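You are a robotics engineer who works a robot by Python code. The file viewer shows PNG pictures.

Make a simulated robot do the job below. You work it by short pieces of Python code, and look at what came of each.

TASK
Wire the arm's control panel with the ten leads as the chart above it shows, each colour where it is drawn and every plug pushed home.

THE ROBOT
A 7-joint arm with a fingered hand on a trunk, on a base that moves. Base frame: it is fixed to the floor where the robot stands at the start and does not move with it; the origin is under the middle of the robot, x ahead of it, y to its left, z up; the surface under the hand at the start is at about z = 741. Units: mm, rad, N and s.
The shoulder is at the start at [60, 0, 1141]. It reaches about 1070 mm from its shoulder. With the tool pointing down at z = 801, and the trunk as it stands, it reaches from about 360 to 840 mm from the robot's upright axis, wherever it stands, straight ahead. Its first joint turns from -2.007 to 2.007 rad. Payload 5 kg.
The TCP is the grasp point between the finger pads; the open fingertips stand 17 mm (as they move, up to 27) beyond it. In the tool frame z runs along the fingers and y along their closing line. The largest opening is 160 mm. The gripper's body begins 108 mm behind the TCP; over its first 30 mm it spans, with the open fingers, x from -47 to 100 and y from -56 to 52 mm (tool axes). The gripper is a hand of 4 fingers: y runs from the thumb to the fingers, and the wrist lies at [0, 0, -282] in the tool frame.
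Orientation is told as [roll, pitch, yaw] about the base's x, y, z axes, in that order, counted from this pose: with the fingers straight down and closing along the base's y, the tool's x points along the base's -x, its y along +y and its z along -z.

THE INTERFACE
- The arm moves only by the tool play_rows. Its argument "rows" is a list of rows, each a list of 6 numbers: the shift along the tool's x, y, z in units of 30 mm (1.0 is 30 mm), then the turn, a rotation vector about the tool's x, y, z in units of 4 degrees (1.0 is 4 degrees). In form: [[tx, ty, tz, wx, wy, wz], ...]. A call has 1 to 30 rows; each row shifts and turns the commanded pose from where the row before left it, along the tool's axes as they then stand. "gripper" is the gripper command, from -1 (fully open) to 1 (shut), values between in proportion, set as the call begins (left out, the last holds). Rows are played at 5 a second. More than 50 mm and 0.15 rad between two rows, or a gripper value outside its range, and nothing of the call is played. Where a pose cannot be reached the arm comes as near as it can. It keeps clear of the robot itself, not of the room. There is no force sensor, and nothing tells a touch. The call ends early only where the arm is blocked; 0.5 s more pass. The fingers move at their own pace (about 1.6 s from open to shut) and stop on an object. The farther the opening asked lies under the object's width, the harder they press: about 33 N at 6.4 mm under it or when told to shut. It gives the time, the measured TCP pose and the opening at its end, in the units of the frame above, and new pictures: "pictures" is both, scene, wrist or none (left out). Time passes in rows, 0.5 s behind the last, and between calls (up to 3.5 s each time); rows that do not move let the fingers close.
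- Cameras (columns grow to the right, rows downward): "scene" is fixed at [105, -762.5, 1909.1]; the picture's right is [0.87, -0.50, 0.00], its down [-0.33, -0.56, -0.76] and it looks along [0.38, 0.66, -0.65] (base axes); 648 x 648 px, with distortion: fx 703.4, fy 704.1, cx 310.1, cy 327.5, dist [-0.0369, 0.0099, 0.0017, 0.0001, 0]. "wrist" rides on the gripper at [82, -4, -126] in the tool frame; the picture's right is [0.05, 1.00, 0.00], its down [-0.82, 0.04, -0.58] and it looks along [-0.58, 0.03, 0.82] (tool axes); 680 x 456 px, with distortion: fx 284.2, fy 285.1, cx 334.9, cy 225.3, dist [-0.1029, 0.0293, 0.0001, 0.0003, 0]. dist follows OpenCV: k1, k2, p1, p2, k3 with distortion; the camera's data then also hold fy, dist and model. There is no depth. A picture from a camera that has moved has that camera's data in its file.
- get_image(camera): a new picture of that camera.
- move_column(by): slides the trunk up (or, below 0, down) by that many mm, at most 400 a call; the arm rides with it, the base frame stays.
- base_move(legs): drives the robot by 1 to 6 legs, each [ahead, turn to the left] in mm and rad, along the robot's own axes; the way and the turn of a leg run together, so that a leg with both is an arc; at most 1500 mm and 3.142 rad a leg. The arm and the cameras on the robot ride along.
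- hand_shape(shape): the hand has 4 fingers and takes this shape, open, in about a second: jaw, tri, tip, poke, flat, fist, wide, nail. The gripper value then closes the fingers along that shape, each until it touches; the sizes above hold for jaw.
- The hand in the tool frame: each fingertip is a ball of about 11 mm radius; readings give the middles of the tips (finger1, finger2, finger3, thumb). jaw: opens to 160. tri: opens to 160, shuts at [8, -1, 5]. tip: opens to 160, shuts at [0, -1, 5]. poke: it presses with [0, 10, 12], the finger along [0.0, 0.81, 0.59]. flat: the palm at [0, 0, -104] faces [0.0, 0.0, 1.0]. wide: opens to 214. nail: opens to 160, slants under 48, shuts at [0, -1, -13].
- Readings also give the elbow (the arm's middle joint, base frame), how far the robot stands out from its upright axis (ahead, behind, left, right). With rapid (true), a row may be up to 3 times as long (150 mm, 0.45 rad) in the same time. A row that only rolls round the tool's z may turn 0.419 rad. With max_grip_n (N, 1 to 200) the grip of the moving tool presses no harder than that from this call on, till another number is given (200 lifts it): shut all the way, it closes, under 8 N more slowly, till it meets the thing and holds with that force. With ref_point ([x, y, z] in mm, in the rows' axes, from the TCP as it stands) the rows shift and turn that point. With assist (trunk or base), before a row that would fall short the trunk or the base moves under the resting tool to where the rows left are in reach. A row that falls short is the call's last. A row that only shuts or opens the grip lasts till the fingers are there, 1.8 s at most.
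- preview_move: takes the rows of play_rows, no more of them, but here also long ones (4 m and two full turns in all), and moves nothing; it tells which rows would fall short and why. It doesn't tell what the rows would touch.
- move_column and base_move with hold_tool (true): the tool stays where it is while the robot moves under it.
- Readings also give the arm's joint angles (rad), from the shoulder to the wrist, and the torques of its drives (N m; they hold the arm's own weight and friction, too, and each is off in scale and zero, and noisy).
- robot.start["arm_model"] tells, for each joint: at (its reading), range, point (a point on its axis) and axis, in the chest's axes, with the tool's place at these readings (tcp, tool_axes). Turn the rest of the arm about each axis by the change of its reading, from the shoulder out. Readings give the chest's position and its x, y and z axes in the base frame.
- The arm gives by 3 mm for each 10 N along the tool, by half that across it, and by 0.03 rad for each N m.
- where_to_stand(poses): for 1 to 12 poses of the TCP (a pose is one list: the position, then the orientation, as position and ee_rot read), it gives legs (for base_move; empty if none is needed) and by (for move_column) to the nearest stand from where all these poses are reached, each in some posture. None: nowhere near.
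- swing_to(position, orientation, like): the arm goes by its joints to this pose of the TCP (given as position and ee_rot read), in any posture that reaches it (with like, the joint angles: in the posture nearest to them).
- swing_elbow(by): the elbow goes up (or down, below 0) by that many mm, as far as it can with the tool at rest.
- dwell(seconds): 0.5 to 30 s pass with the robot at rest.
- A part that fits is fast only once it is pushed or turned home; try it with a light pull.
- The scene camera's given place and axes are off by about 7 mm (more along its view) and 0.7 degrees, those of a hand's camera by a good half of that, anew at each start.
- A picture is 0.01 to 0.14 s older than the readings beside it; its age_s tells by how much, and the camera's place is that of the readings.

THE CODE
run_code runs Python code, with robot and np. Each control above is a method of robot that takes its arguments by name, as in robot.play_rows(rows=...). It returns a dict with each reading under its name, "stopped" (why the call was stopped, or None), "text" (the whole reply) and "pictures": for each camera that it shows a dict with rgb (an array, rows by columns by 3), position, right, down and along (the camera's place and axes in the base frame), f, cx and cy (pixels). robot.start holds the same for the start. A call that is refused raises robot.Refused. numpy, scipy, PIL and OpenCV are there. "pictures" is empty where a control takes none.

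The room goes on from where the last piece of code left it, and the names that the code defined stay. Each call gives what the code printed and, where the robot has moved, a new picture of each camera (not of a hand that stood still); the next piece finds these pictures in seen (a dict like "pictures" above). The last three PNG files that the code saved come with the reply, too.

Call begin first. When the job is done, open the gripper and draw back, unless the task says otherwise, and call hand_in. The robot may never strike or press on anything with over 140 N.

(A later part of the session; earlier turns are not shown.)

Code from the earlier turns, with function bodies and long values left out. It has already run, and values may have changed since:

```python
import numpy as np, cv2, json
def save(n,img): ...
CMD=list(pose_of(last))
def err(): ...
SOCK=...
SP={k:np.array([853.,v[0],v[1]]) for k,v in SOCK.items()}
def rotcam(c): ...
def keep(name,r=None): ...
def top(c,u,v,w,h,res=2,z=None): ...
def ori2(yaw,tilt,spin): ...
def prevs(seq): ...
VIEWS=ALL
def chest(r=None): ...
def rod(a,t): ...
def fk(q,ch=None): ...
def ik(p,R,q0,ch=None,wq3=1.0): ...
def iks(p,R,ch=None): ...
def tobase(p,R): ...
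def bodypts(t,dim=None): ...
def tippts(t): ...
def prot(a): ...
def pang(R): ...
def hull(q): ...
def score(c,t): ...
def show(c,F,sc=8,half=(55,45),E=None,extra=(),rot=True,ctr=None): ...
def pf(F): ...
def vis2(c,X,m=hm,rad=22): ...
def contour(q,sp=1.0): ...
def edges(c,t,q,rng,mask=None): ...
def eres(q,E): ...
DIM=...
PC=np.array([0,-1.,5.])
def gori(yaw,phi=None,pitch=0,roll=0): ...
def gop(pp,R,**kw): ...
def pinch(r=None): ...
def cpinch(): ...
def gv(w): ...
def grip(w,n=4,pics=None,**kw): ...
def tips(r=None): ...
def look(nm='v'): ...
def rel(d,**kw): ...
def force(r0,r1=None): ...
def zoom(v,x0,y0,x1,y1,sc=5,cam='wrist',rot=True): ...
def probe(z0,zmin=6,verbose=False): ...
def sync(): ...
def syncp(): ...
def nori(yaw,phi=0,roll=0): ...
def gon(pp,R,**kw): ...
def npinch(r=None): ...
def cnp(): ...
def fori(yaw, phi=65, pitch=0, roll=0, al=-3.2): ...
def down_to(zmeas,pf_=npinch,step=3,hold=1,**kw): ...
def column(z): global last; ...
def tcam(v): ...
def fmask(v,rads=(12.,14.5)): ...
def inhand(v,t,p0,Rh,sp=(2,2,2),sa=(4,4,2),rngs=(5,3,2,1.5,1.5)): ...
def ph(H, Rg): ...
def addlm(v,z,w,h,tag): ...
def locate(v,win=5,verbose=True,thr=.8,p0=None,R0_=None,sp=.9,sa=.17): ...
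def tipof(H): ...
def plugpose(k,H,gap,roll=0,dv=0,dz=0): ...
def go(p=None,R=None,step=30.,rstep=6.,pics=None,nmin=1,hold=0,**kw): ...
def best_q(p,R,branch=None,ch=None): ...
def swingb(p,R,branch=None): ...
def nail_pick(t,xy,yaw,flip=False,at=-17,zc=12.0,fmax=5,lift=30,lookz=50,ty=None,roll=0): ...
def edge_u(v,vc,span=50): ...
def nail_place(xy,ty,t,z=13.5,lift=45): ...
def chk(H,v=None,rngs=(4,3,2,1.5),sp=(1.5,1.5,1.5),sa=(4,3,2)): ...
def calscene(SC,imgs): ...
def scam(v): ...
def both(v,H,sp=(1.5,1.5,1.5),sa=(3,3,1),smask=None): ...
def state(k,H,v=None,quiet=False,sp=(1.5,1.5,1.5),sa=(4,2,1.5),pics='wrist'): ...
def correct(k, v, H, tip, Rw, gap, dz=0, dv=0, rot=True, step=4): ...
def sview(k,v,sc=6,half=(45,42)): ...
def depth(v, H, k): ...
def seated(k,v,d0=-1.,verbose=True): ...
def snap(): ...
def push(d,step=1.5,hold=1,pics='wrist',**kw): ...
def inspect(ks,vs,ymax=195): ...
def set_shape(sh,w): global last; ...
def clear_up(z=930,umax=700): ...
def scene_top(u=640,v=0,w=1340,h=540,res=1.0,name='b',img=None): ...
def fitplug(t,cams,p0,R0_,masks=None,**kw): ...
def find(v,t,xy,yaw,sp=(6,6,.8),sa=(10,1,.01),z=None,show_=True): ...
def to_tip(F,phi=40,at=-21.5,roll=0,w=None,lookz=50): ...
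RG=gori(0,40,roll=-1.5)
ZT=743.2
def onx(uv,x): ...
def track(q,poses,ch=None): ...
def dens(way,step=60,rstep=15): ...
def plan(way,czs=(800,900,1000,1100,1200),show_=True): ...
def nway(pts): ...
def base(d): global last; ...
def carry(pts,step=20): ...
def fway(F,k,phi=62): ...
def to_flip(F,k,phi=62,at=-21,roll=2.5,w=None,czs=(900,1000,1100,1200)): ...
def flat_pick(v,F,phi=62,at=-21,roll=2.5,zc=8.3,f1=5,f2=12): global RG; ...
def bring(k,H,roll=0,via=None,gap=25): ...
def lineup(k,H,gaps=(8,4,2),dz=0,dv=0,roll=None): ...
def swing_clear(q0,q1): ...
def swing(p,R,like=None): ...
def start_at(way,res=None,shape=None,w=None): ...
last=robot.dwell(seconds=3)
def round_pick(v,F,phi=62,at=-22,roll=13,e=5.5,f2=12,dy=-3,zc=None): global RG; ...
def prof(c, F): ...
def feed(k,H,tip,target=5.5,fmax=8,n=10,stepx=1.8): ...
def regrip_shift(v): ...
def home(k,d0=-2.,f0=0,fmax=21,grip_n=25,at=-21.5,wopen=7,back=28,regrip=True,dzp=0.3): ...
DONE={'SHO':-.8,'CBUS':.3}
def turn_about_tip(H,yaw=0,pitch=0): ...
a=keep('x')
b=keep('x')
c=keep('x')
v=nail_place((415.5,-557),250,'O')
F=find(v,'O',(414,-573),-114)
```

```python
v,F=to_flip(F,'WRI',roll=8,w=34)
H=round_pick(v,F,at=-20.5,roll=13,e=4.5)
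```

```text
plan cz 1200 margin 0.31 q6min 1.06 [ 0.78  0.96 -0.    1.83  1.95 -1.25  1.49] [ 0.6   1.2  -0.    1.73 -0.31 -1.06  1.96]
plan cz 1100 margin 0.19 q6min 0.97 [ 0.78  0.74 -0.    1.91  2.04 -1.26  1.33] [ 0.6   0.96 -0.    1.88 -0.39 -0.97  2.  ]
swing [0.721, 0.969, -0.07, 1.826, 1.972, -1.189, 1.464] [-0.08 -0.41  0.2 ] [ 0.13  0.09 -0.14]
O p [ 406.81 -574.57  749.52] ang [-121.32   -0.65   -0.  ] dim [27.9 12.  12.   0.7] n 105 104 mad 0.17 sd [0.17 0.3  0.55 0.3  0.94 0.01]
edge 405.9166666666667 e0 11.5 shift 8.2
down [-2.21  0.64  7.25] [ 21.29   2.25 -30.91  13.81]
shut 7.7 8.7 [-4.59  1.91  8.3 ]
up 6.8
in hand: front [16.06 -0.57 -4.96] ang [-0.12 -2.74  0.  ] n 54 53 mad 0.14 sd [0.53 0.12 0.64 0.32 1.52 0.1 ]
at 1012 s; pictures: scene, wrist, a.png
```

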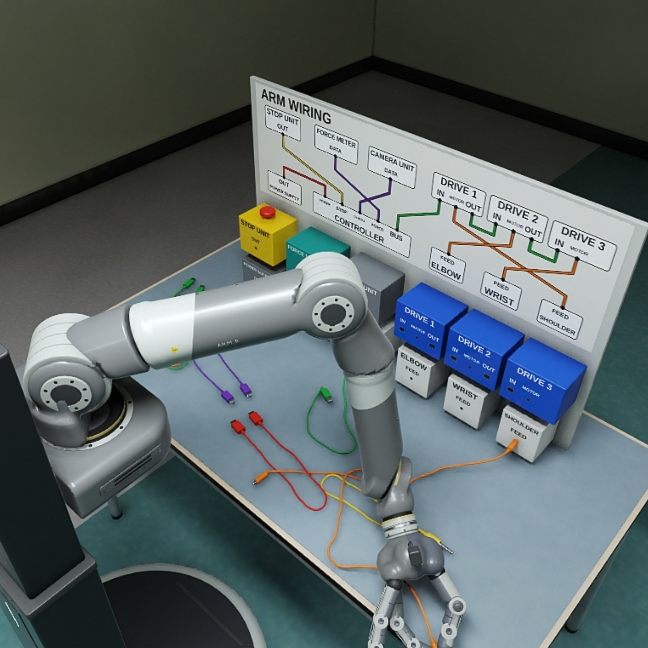

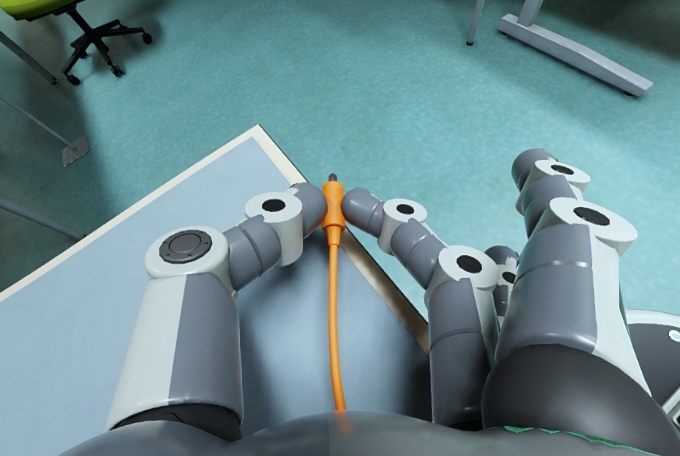

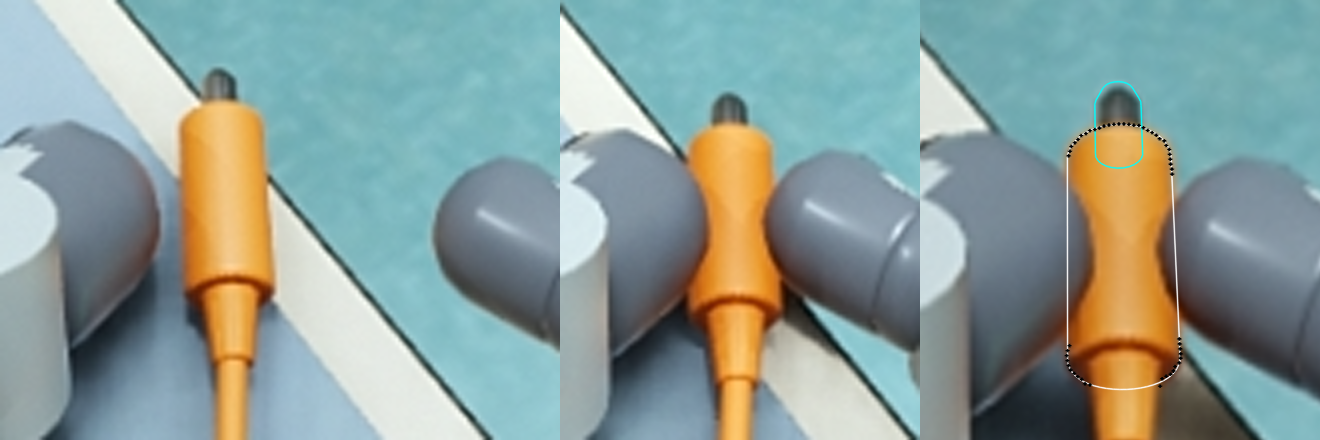

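```python
print(last['opening'])
rel([25,10,5],step=8,pics='wrist');H=chk(H,keep('x'));print(last['opening'],last['time'] if 'time' in last else '')
for i in range(2):
    go(hold=10,pics='wrist');H=chk(H,keep('x'));print(last['opening'])
save('a',show(tcam(VIEWS[-1]),H,5,(40,44),E=H['E'][0],rot=False))
print([k for k in last.keys()])
```

```text
6.8
in hand: front [16.06 -0.56 -5.38] ang [-0.13 -4.43 -0.03] n 54 53 mad 0.12 sd [0.62 0.12 0.65 0.33 1.67 1.98]
6.8 
in hand: front [15.97 -0.53 -5.27] ang [-0.08 -4.56 -0.1 ] n 54 54 mad 0.17 sd [0.66 0.12 0.65 0.34 1.71 1.98]
6.8
in hand: front [15.88 -0.52 -5.24] ang [-0.11 -4.95 -0.19] n 54 53 mad 0.16 sd [0.65 0.12 0.65 0.33 1.66 1.98]
6.8
['stopped', 'text', 'clock', 'position', 'ee_rot', 'opening', 'shape', 'fingertips', 'joint angles', 'joint torques', 'elbow', "joints allow a turn about the tool's z of", 'trunk travel left (down, up)', 'robot x, y, heading', 'stands out', 'chest position', 'chest axes', 'pictures']
at 1018 s; pictures: scene, wrist, a.png
```

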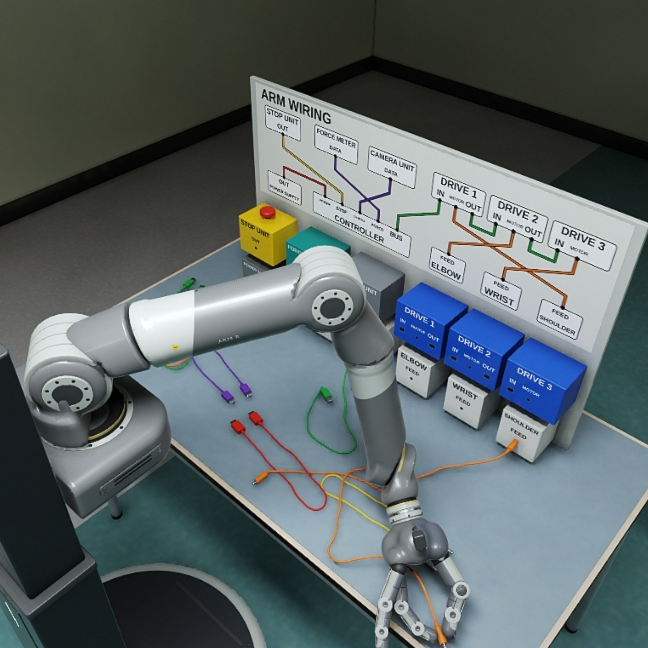

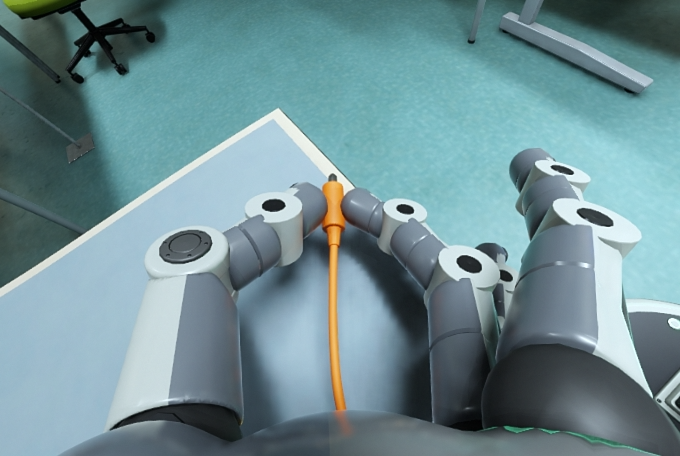

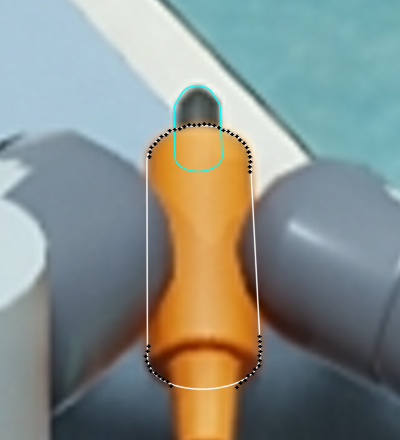

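```python
k='WRI'
bring(k,H)
v,H1,tip,Rw=lineup(k,H)
print('finger1 clearance',SP[k][0]-tips()[0,0]-11,'hand',pang(CMD[1]@RG.T))
```

```text
q [0.49, 1.237, -0.206, 1.862, -0.141, -1.456, 2.176] chest 1202.6
tip [-26.03   0.52   1.42] ang [0.61 1.66 0.03] | hand [15.36 -0.46 -4.25] [ 0.43 -3.57 -0.12] inl 54 marks 10 open 6.9
tip [-7.32  0.88 -0.92] ang [ 0.42 -0.43 -0.11] | hand [15.12  0.09 -4.52] [ 1.   -3.84 -0.08] inl 54 marks 9 open 6.7
tip [-3.73 -0.41 -0.17] ang [ 0.56 -0.51 -0.  ] | hand [15.27 -0.33 -4.68] [ 1.14 -3.93  0.03] inl 58 marks 8 open 5.3
tip [-2.55 -0.55 -0.36] ang [ 0.47 -0.47 -0.07] | hand [15.14 -0.46 -4.7 ] [ 1.05 -3.9  -0.04] inl 57 marks 8 open 5.4
finger1 clearance 12.084059520747246 hand [-0.51  3.3   0.17]
at 1035 s; pictures: scene, wrist, a.png
```

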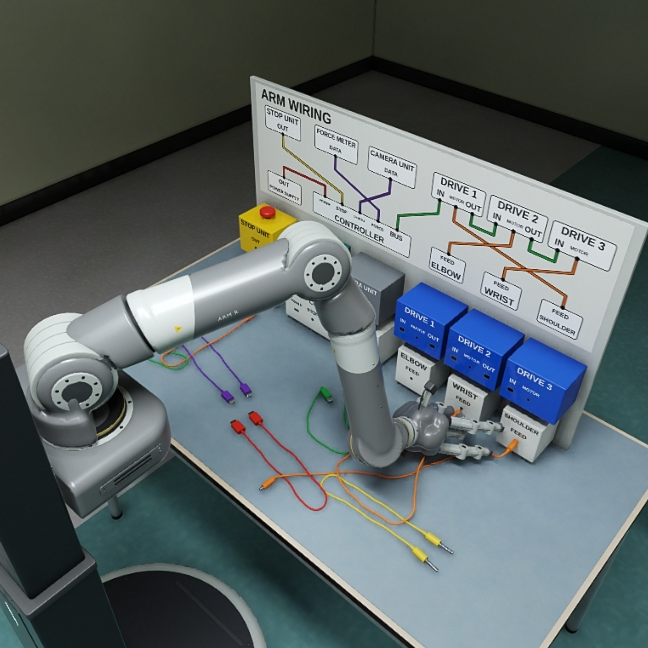

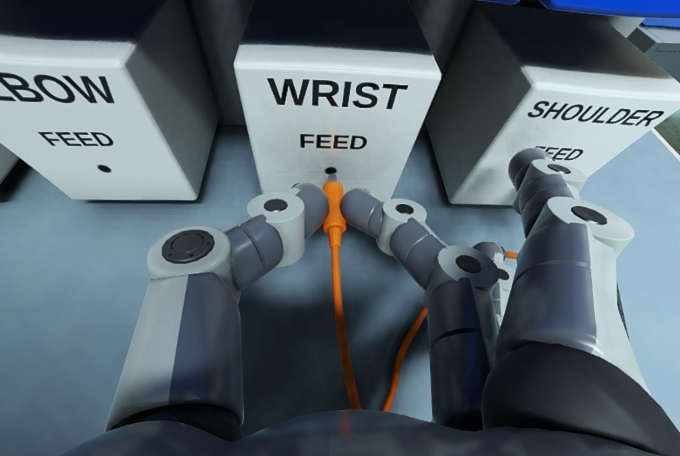

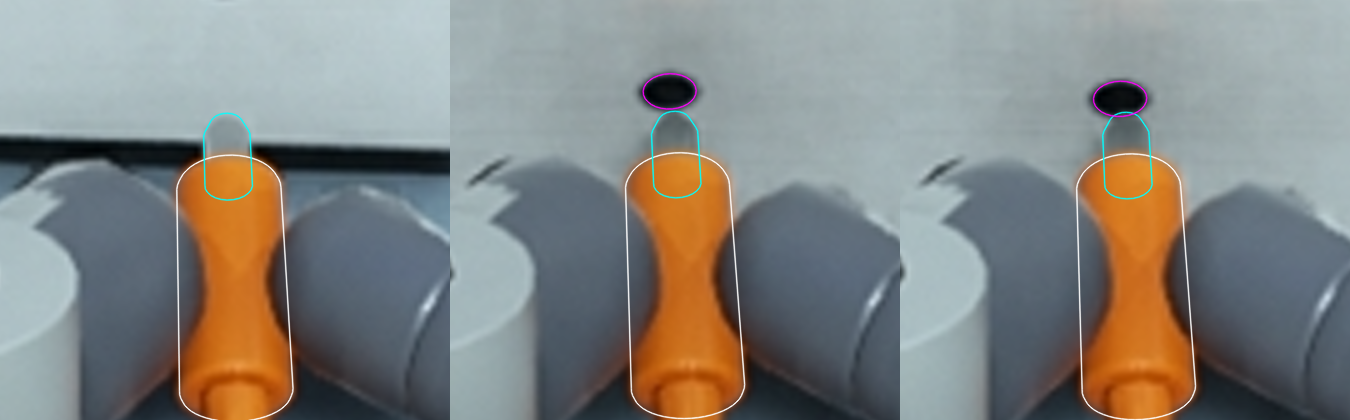

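```python
dp,f0=feed(k,H1,tip,target=5.5)
print(last['opening'],'finger1 clearance',SP[k][0]-tips()[0,0]-11)
```

```text
F, depth, v, z, yaw, pitch
[[ 0.5 -0.4  0.3  1.4  0.9  0.7]
 [-0.3  0.4  0.3  1.2  0.6  0.8]
 [-2.1  1.4  0.3  1.2  0.5  0.9]
 [-3.9  2.5  0.2  1.1  1.3  1.1]
 [-4.2  2.9  0.2  1.   1.4  1.2]
 [-6.3  3.3  0.2  1.   1.4  1.2]
 [-9.   3.6  0.1  0.8  1.4  1.1]]
5.5 finger1 clearance 4.614639487878435
at 1041 s; pictures: scene, wrist, b.png
```

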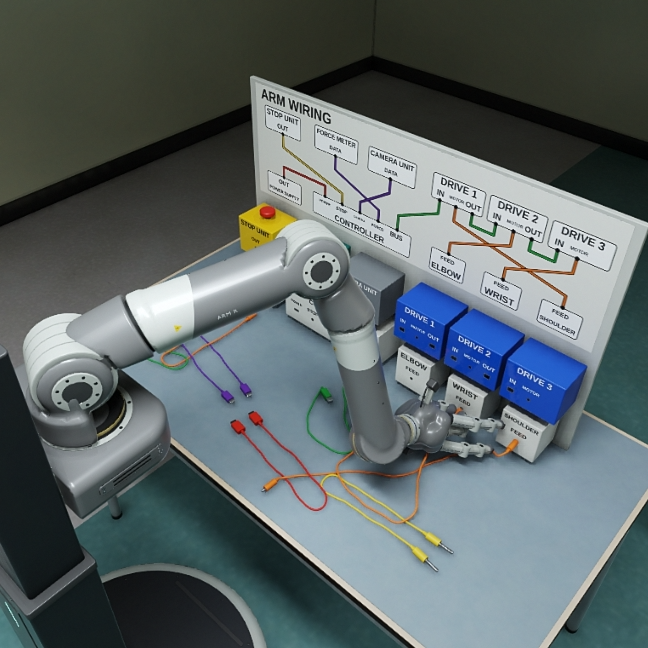

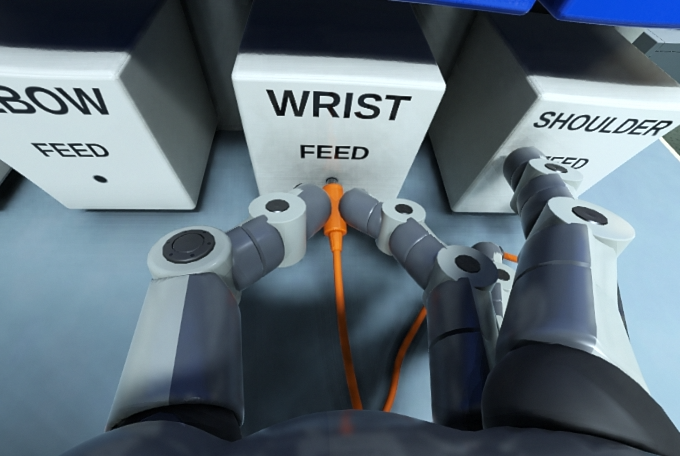

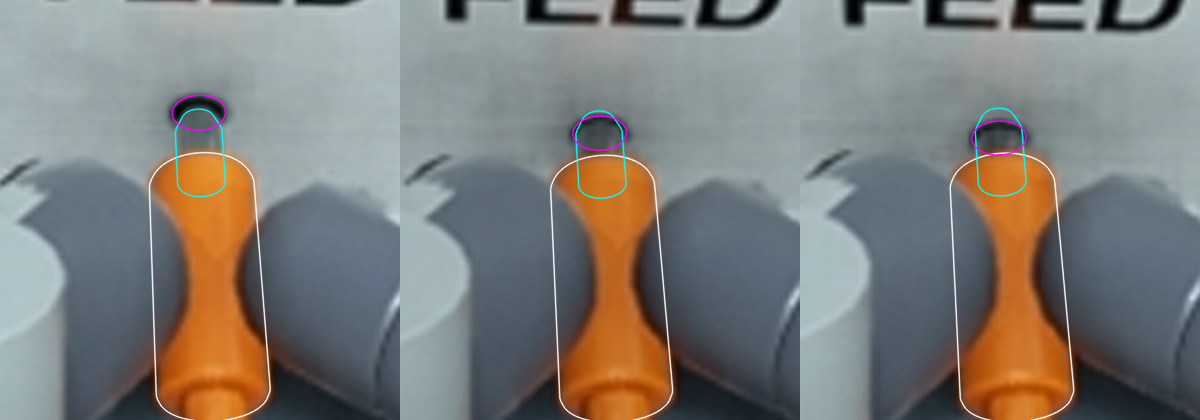

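```python
H1=VIEWS[-1]['H']
dp,f1=feed(k,H1,np.array([-2.1,0,.7]),target=5.3,fmax=5,n=4,stepx=1.5)
print(last['opening'],'finger1 clearance',SP[k][0]-tips()[0,0]-11,RG@(VIEWS[-1]['H']['p']-PC))
```

```text
F, depth, v, z, yaw, pitch
[[-2.5  3.9  0.2  1.3  1.9  1.5]
 [-4.2  4.2  0.2  1.1  2.3  1.9]
 [ 1.8  9.3 -0.1  2.   1.   2.5]]
5.6 finger1 clearance -0.8534768805930071 [12.9  -0.09 -5.63]
at 1043 s; pictures: scene, wrist, b.png
```

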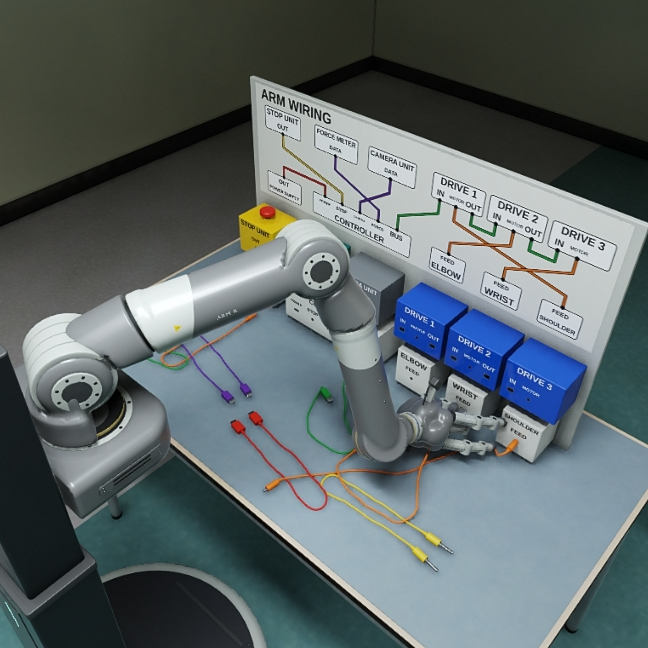

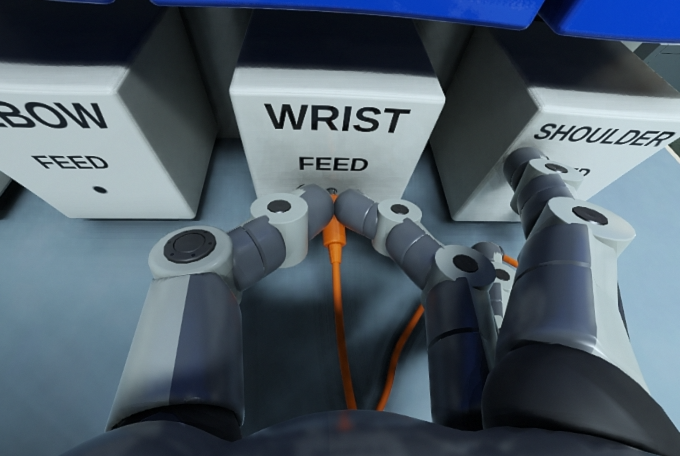

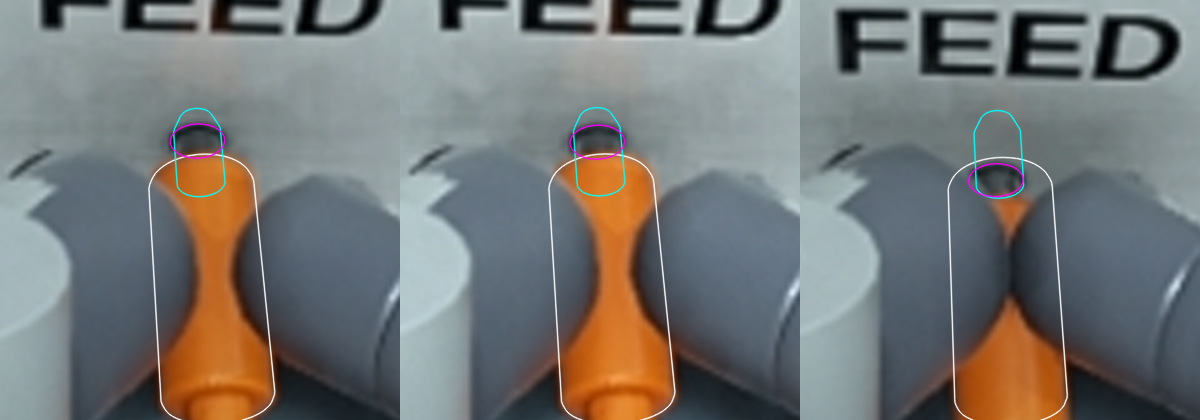

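```python
push([0,0,1.5],hold=2,pics=None,gripper=gv(22),max_grip_n=200)
push(-13,step=4,pics=None);v=snap();F=seated(k,v,d0=-6)
save('a',sview(k,v,7));print(err())
```

```text
WRI seat [-6.01 -0.23  0.  ] ang [ 1.79  2.64 -0.02] inl 124 marks 8 | pinch [-22.36   1.55   4.55]
(array([ 0.88, -0.06, -1.27]), array([ 0.14, -0.08,  0.48]))
at 1047 s; pictures: scene, wrist, a.png
```

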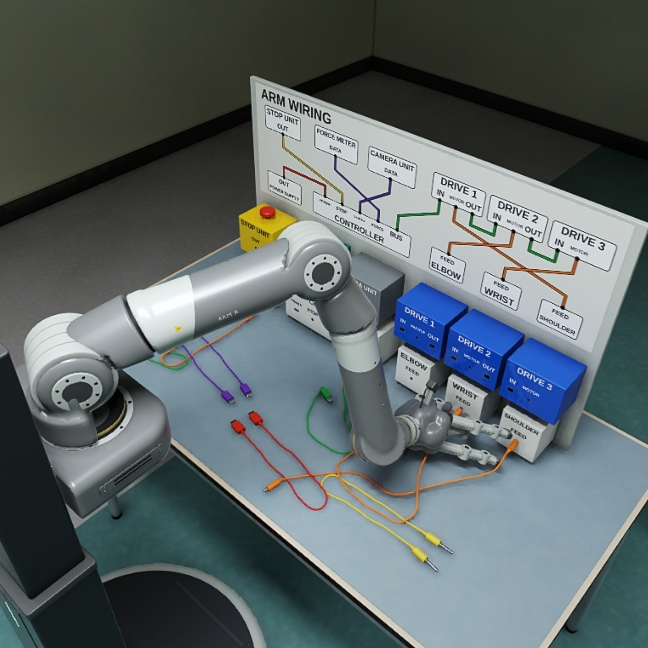

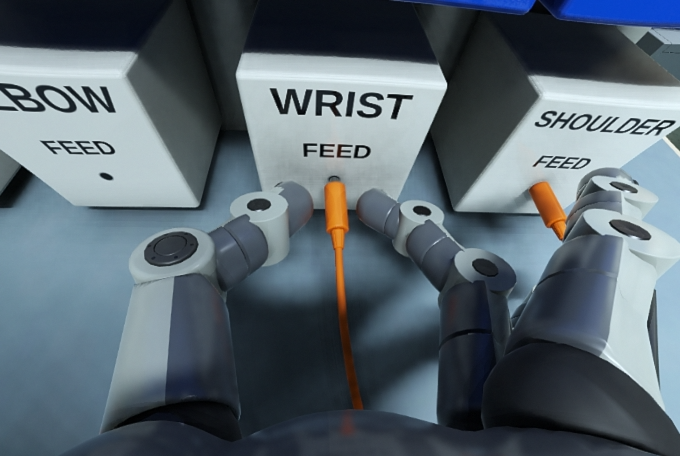

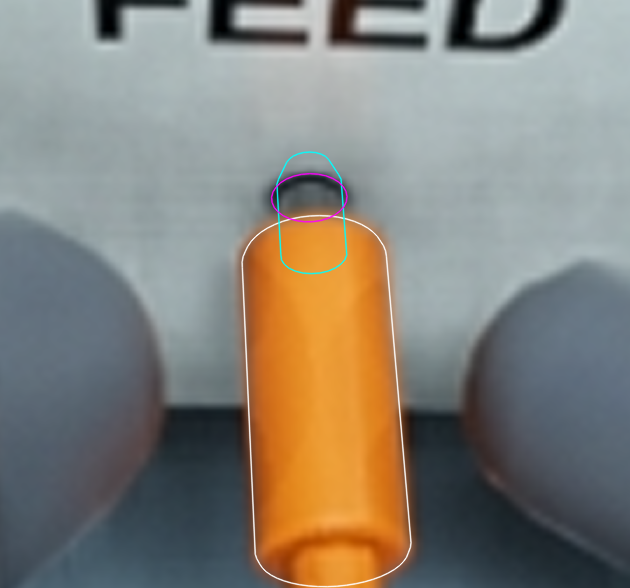

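```python
home(k,d0=-6.0)
v=look();locate(v);out,ims=inspect(['WRI','SHO'],[v]);save('a',np.hstack(ims)) if ims else None
```

```text
WRI seat [-6.05  0.26  0.  ] ang [-1.43  3.27  0.05] inl 123 marks 8 | pinch [-23.     1.32   4.72]
push (F,seat,pinch) [[-7.7, -6.7, -25.6], [-15.5, -6.7, -25.0], [-20.4, -6.7, -24.3], [-23.2, -6.7, -23.6]] ang [2.27 2.46 0.04]
eased [-8.49  0.63  1.95]
WRI seat [-6.19 -0.21 -0.  ] ang [1.84 3.41 0.23] inl 124 marks 7 | pinch [-25.92  -0.13   0.3 ]
loc n 9 res 0.06/0.33 dp [ 1.   -0.34 -0.08] dR [ 0.06 -0.12  0.23] sd [0.07 0.05 0.1 ]
WRI seat [-6.08 -0.19 -0.1 ] ang [ 1.95  5.2  -0.27] views 1 inl 113 / 114 sd 0.42
SHO seat [-0.78 -0.09  0.26] ang [ 1.58 -0.74 -0.17] views 1 inl 105 / 107 sd 0.34
at 1061 s; pictures: scene, wrist, c.png, a.png
```

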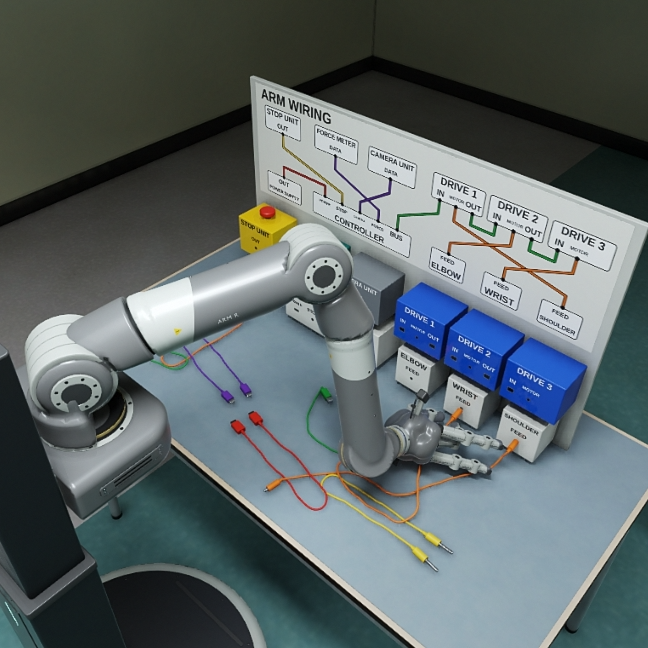

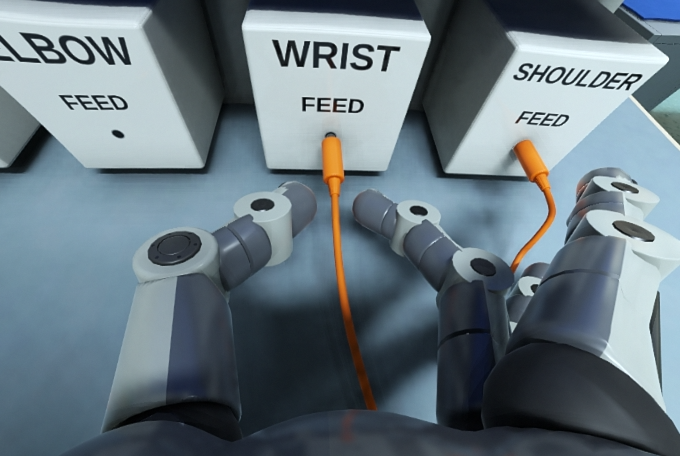

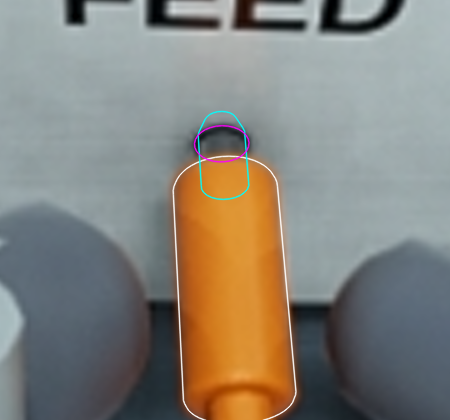

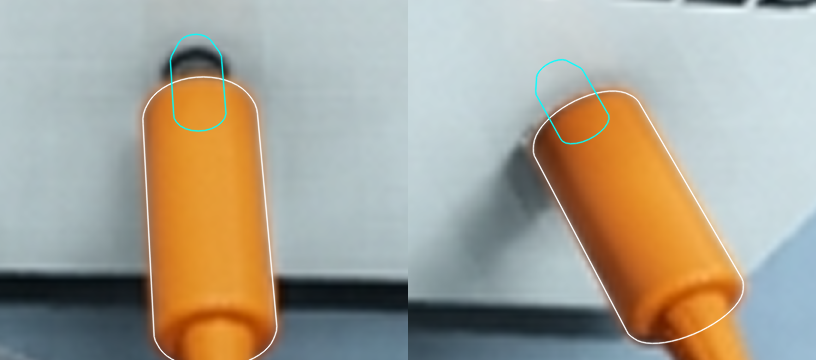

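```python
def regrip(k,d0,at=-21.5,grip_n=25,dzp=0.0):
    v=snap();F=seated(k,v,d0=d0);pw=v['lp']+v['lR']@PC
    a=pang(F['R']);tg=F['p']+at*(prot([.7*a[0],.7*a[1],0])[:,0])+[0,0,dzp]
    d=tg-pw
    if np.linalg.norm(d)>6:
        push(d-[2,0,0],step=5,hold=1,pics=None);v=snap();F=seated(k,v,d0=(F['p']-SP[k])[0],verbose=False);pw=v['lp']+v['lR']@PC
        a=pang(F['R']);tg=F['p']+at*(prot([.7*a[0],.7*a[1],0])[:,0])+[0,0,dzp];d=tg-pw
    push(d,step=3,hold=1,pics=None);r0=last
    grip(None,6,max_grip_n=grip_n)
    return r0,F
def step_(k,d,r0,s_,hold=1):
    v=push(d,step=2.,hold=hold);f=force(r0);F=seated(k,v,d0=min(s_+.5,0),verbose=False);s_=(F['p']-SP[k])[0];pw=v['lp']+v['lR']@PC-SP[k]
    print('d',np.round(d,1),'F',f,'seat %.1f'%s_,'ang',pang(F['R'])[:2],'pinch',pw,'inl',F['inl'],last['opening'])
    return v,f,s_
r0,F=regrip(k,-6.1);s_=-6.1
for d in ([0,.7,1.2],[6,0,0],[4,0,0],[0,0,1.5],[0,1.5,0],[0,-3,0],[0,0,-3],[0,1.5,1.5]):
    v,f,s_=step_(k,d,r0,s_)
    if s_>-4.5: break
save('a',sview(k,v,7))
```

```text
WRI seat [-6.38 -0.17  0.01] ang [ 1.89  4.34 -0.08] inl 112 marks 9 | pinch [-53.97   0.22   0.05]
d [0.  0.7 1.2] F [0.6  0.43 1.49] seat -6.2 ang [1.19 1.9 ] pinch [-27.31  -0.4    0.3 ] inl 55 5.8
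d [6 0 0] F [-7.85  0.91  1.47] seat -6.3 ang [1.35 1.74] pinch [-26.34  -0.38   0.03] inl 52 6.4
d [4 0 0] F [-14.46   2.23   3.63] seat -6.4 ang [2.93 2.21] pinch [-25.64  -0.74  -0.5 ] inl 56 7.0
d [0.  0.  1.5] F [-12.86   1.5    0.95] seat -6.2 ang [3.06 2.21] pinch [-25.54  -0.76  -0.16] inl 56 7.0
d [0.  1.5 0. ] F [-12.74   0.28   1.35] seat -5.8 ang [2.52 2.09] pinch [-25.42  -0.31   0.26] inl 54 7.0
d [ 0 -3  0] F [-12.82   2.45   1.9 ] seat -5.7 ang [3.22 2.06] pinch [-25.25  -0.93   0.24] inl 55 7.0
d [ 0  0 -3] F [-12.9    2.91   4.97] seat -5.9 ang [2.51 1.61] pinch [-25.09  -0.91  -0.91] inl 54 7.0
d [0.  1.5 1.5] F [-10.84   1.31   2.07] seat -5.9 ang [2.76 2.05] pinch [-25.19  -0.93  -0.58] inl 56 7.0
at 1073 s; pictures: scene, wrist, a.png
```

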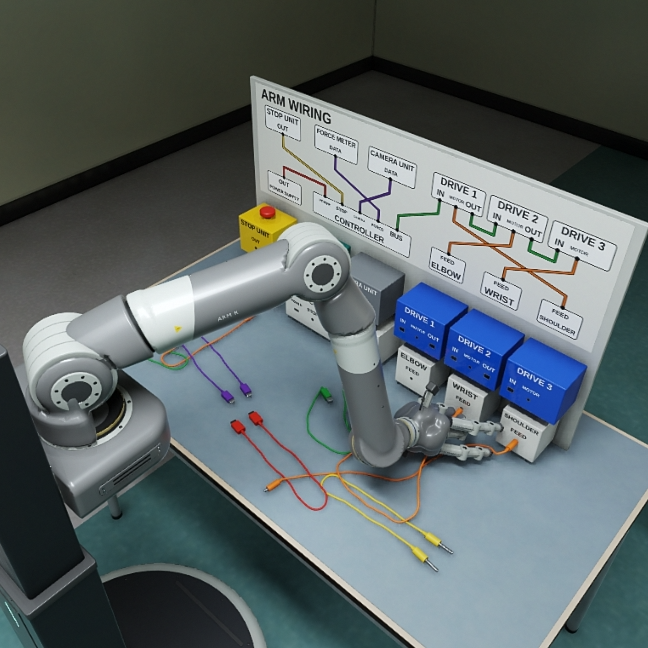

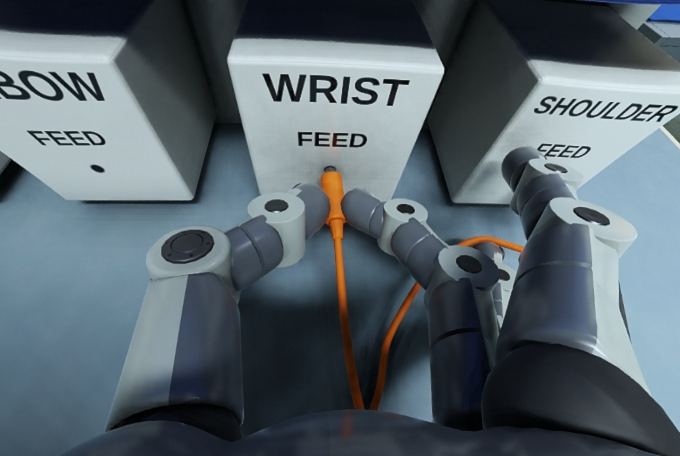

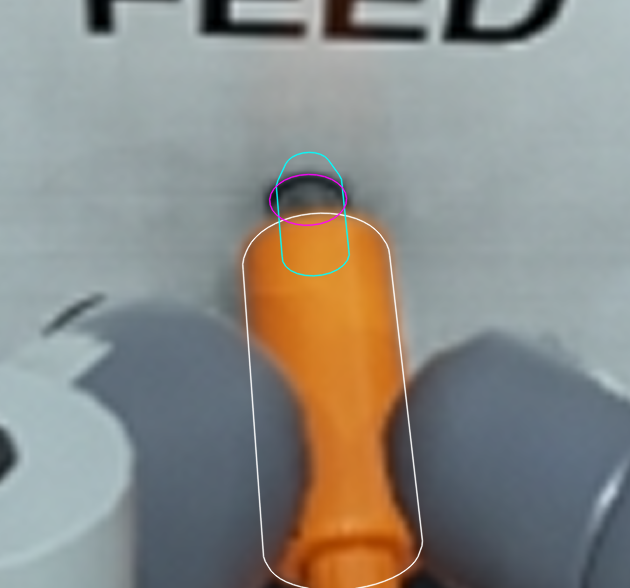

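```python
for d in ([1.5,2.5,0],[0,2.5,1],[0,1,2.5],[0,0,2]):
    v,f,s_=step_(k,d,r0,s_)
    if s_>-4.5: break
save('a',sview(k,v,7))
```

```text
d [1.5 2.5 0. ] F [-13.77  -0.55   2.34] seat -5.8 ang [2.49 2.05] pinch [-24.92  -0.32  -0.54] inl 56 7.0
d [0.  2.5 1. ] F [-12.47  -3.26   1.74] seat -5.4 ang [0.79 1.99] pinch [-24.84   0.74   0.17] inl 55 7.2
d [0.  1.  2.5] F [-11.53  -3.18   0.85] seat -4.3 ang [-0.28  2.31] pinch [-24.24   1.69   1.44] inl 55 7.2
at 1075 s; pictures: scene, wrist, a.png
```

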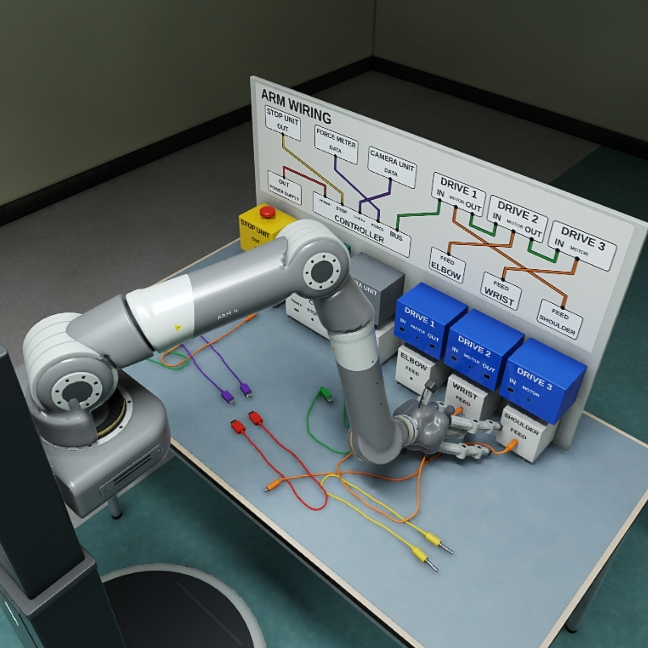

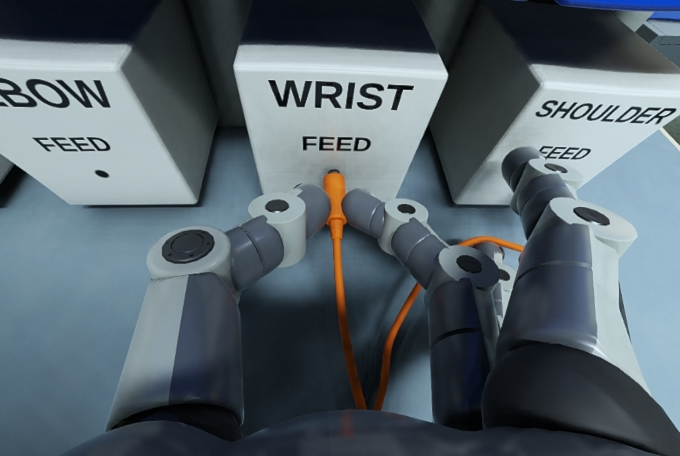

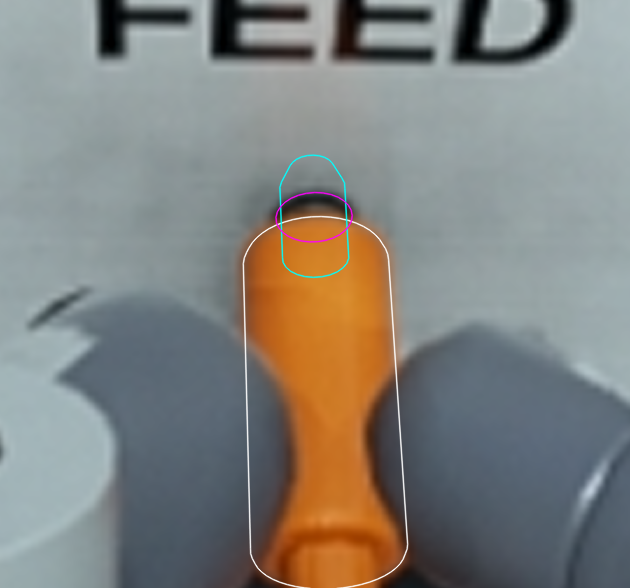

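```python
def drive(k,r0,s_,n=10,fmax=21,yaw0=0,p0=1.5,first=2.5,goal=None):
    t=SOCK[k][2];goal=GOAL.get(t,-.9) if goal is None else goal
    a=np.array([yaw0,p0]);f=force(r0);hist=[s_];dx=first
    for i in range(n):
        d=np.array([dx,np.clip(.8*(a[0]-yaw0),-2,2),np.clip(.4*(a[1]-p0),-1,1)])
        if abs(f[1])>5 and f[1]*d[1]<0: d[1]=0
        if abs(f[2])>5 and f[2]*d[2]<0: d[2]=0
        v,f,s_=step_(k,d,r0,s_);hist.append(s_);a=pang(v['lR']@v['H']['R'])[:2]
        if v['H']['inl']<20: print('poor view');break
        dx=2.5 if -f[0]<fmax else 0
        if -f[0]>fmax and s_>goal-.4 and abs(hist[-1]-hist[-2])<.3: break
    return v,f,s_
GOAL={'O':-.7,'G':.2}
v,f,s_=drive(k,r0,s_)
save('a',sview(k,v,7));print('finger1 clearance',SP[k][0]-tips()[0,0]-11)
```

```text
d [2.5 0.  0. ] F [-9.74 -3.74  0.6 ] seat -0.5 ang [-0.01  2.21] pinch [-20.69   1.7    1.91] inl 55 7.2
d [ 2.5 -0.   0.3] F [-12.44  -2.98   0.52] seat -0.1 ang [-0.02  2.34] pinch [-20.21   1.7    2.51] inl 52 7.2
d [ 2.5 -0.   0.3] F [-15.33  -2.67   1.34] seat 0.1 ang [0.06 1.54] pinch [-19.81   1.72   2.97] inl 47 6.9
d [2.5 0.  0. ] F [-18.89  -2.84   2.69] seat 0.2 ang [0.24 1.41] pinch [-19.2    1.9    3.07] inl 49 7.5
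d [ 2.5  0.2 -0. ] F [-22.53  -1.48   3.97] seat 0.1 ang [0.31 1.51] pinch [-18.63   2.04   3.02] inl 49 8.2
finger1 clearance 2.7602492347726866
at 1078 s; pictures: scene, wrist, a.png
```

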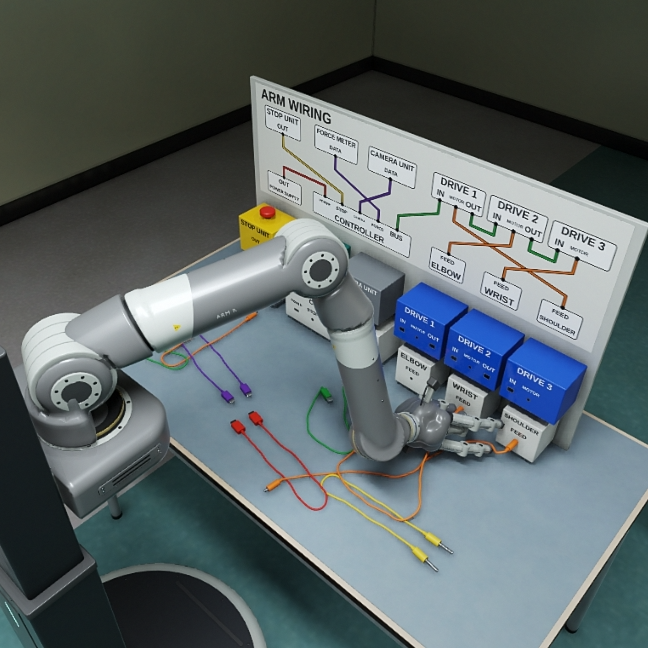

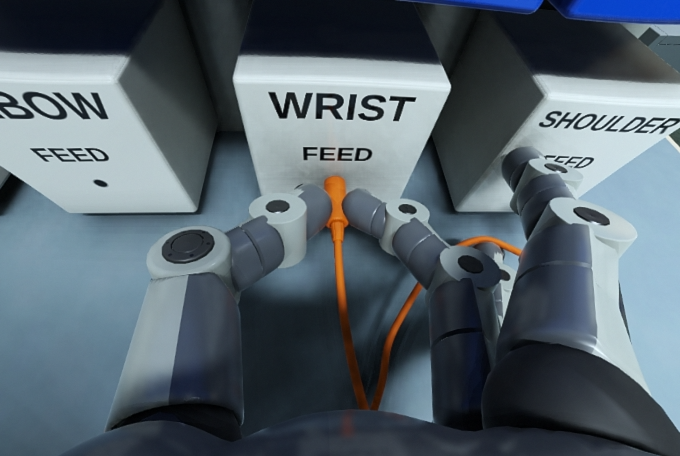

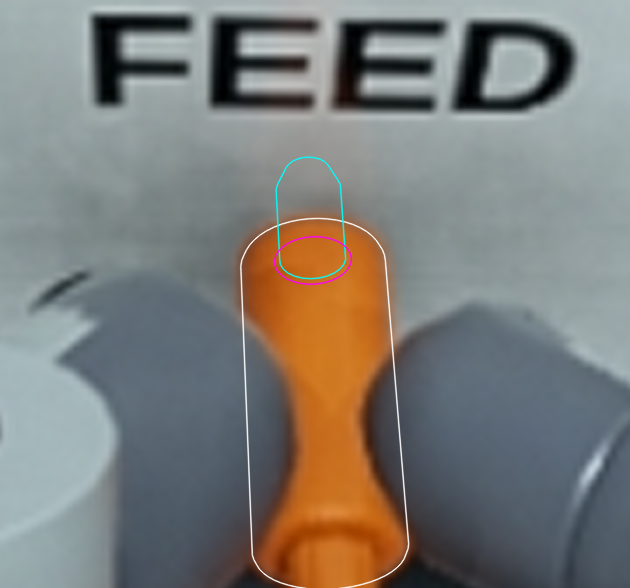

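```python
def letgo(k,r0,back=28,wopen=7,up_=0):
    t=SOCK[k][2];W=DIM[t][1];f=force(r0)
    push([-(-f[0]-5)/1.4,np.clip(f[1]*.8,-4,4),np.clip(f[2]*.5,-3,3)],step=3,pics=None);print('eased',force(r0))
    push(0,hold=4,pics=None,gripper=gv(W+wopen),max_grip_n=200)
    push(-5,step=3,pics=None);v=snap();F=seated(k,v);im=sview(k,v,5)
    push([-back,0,up_],step=5,pics=None);syncp();save('c',im)
    DONE[k]=round(float((F['p']-SP[k])[0]),2)
letgo(k,r0)
v=look();locate(v);out,ims=inspect(['WRI','SHO'],[v]);save('a',np.hstack(ims)) if ims else None
```

```text
eased [-6.55 -2.13  0.25]
WRI seat [0.24 0.12 0.01] ang [-0.19  1.12 -0.01] inl 105 marks 8 | pinch [-20.99   5.45   6.68]
loc n 9 res 0.06/0.29 dp [-0.88  0.13 -0.26] dR [ 0.04 -0.13  0.06] sd [0.06 0.05 0.09]
WRI seat [ 0.56  0.   -0.15] ang [-0.62  2.01  0.7 ] views 1 inl 107 / 109 sd 0.42
SHO seat [-0.78 -0.24  0.37] ang [ 1.62 -3.24  0.13] views 1 inl 105 / 106 sd 0.33
at 1085 s; pictures: scene, wrist, c.png, a.png
```

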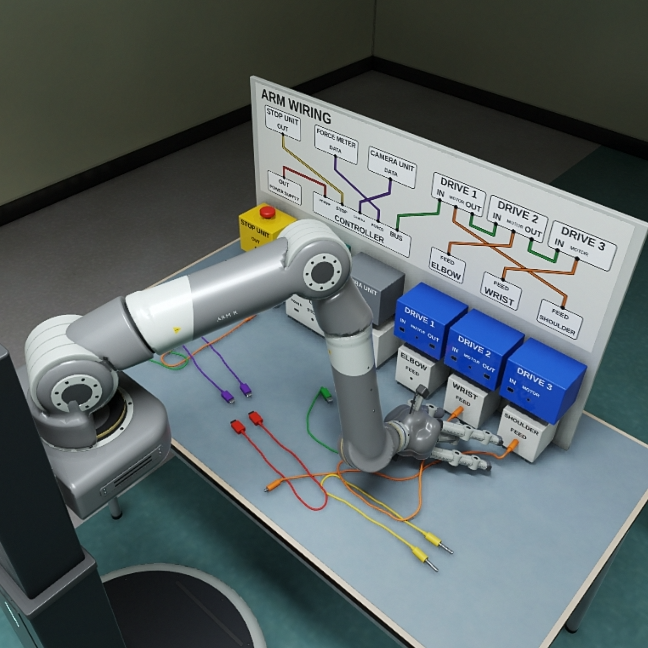

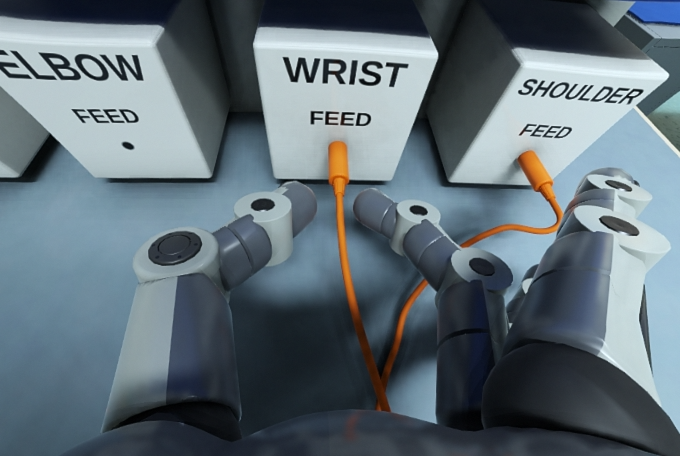

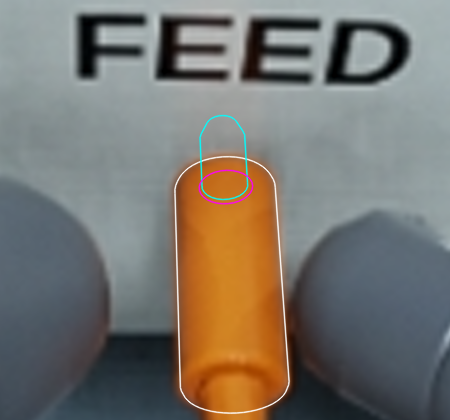

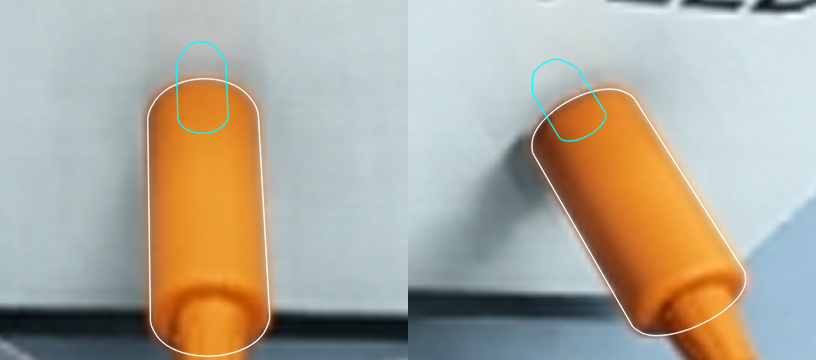

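```python
rel([-25,0,35],step=10);k='SHO'
gop(SP[k]+[-70,0,35],fori(-1,64),step=20);gop(SP[k]+[-45,0,3],fori(-1,64),step=10,hold=1)
r0,F=regrip(k,-.8)
v,f,s_=drive(k,r0,-.8,first=6,goal=0.,n=9)
letgo(k,r0)
```

```text
SHO seat [-0.14 -0.28  0.04] ang [ 3.08 -0.22 -0.05] inl 112 marks 5 | pinch [-45.54   0.17   2.77]
d [6. 0. 0.] F [-7.94  3.52  1.28] seat 0.1 ang [3.62 0.9 ] pinch [-19.59  -1.49  -0.23] inl 55 7.8
d [ 2.5  2.  -0.2] F [-8.75  0.39 -0.03] seat 0.1 ang [2.79 1.35] pinch [-19.06  -0.93  -1.07] inl 56 7.9
d [ 2.5  2.  -0.1] F [-13.91   0.38   1.32] seat 0.2 ang [1.55 1.09] pinch [-18.51  -0.39  -1.28] inl 56 8.0
d [ 2.5  1.2 -0.2] F [-15.08  -0.58  -0.75] seat 0.3 ang [0.46 1.35] pinch [-18.03   0.22  -1.45] inl 58 9.0
d [ 2.5  0.4 -0.1] F [-18.5   -0.66  -0.16] seat 0.3 ang [0.65 1.47] pinch [-17.6    0.5   -1.67] inl 63 9.5
d [ 2.5  0.5 -0. ] F [-21.57   0.23   0.89] seat 0.3 ang [0.36 1.38] pinch [-17.2    0.67  -1.9 ] inl 62 10.2
eased [-4.79 -4.67 -2.95]
SHO seat [0.04 0.13 0.04] ang [-1.58  1.42  0.04] inl 95 marks 4 | pinch [-19.15   4.14   0.49]
at 1106 s; pictures: scene, wrist, c.png
```

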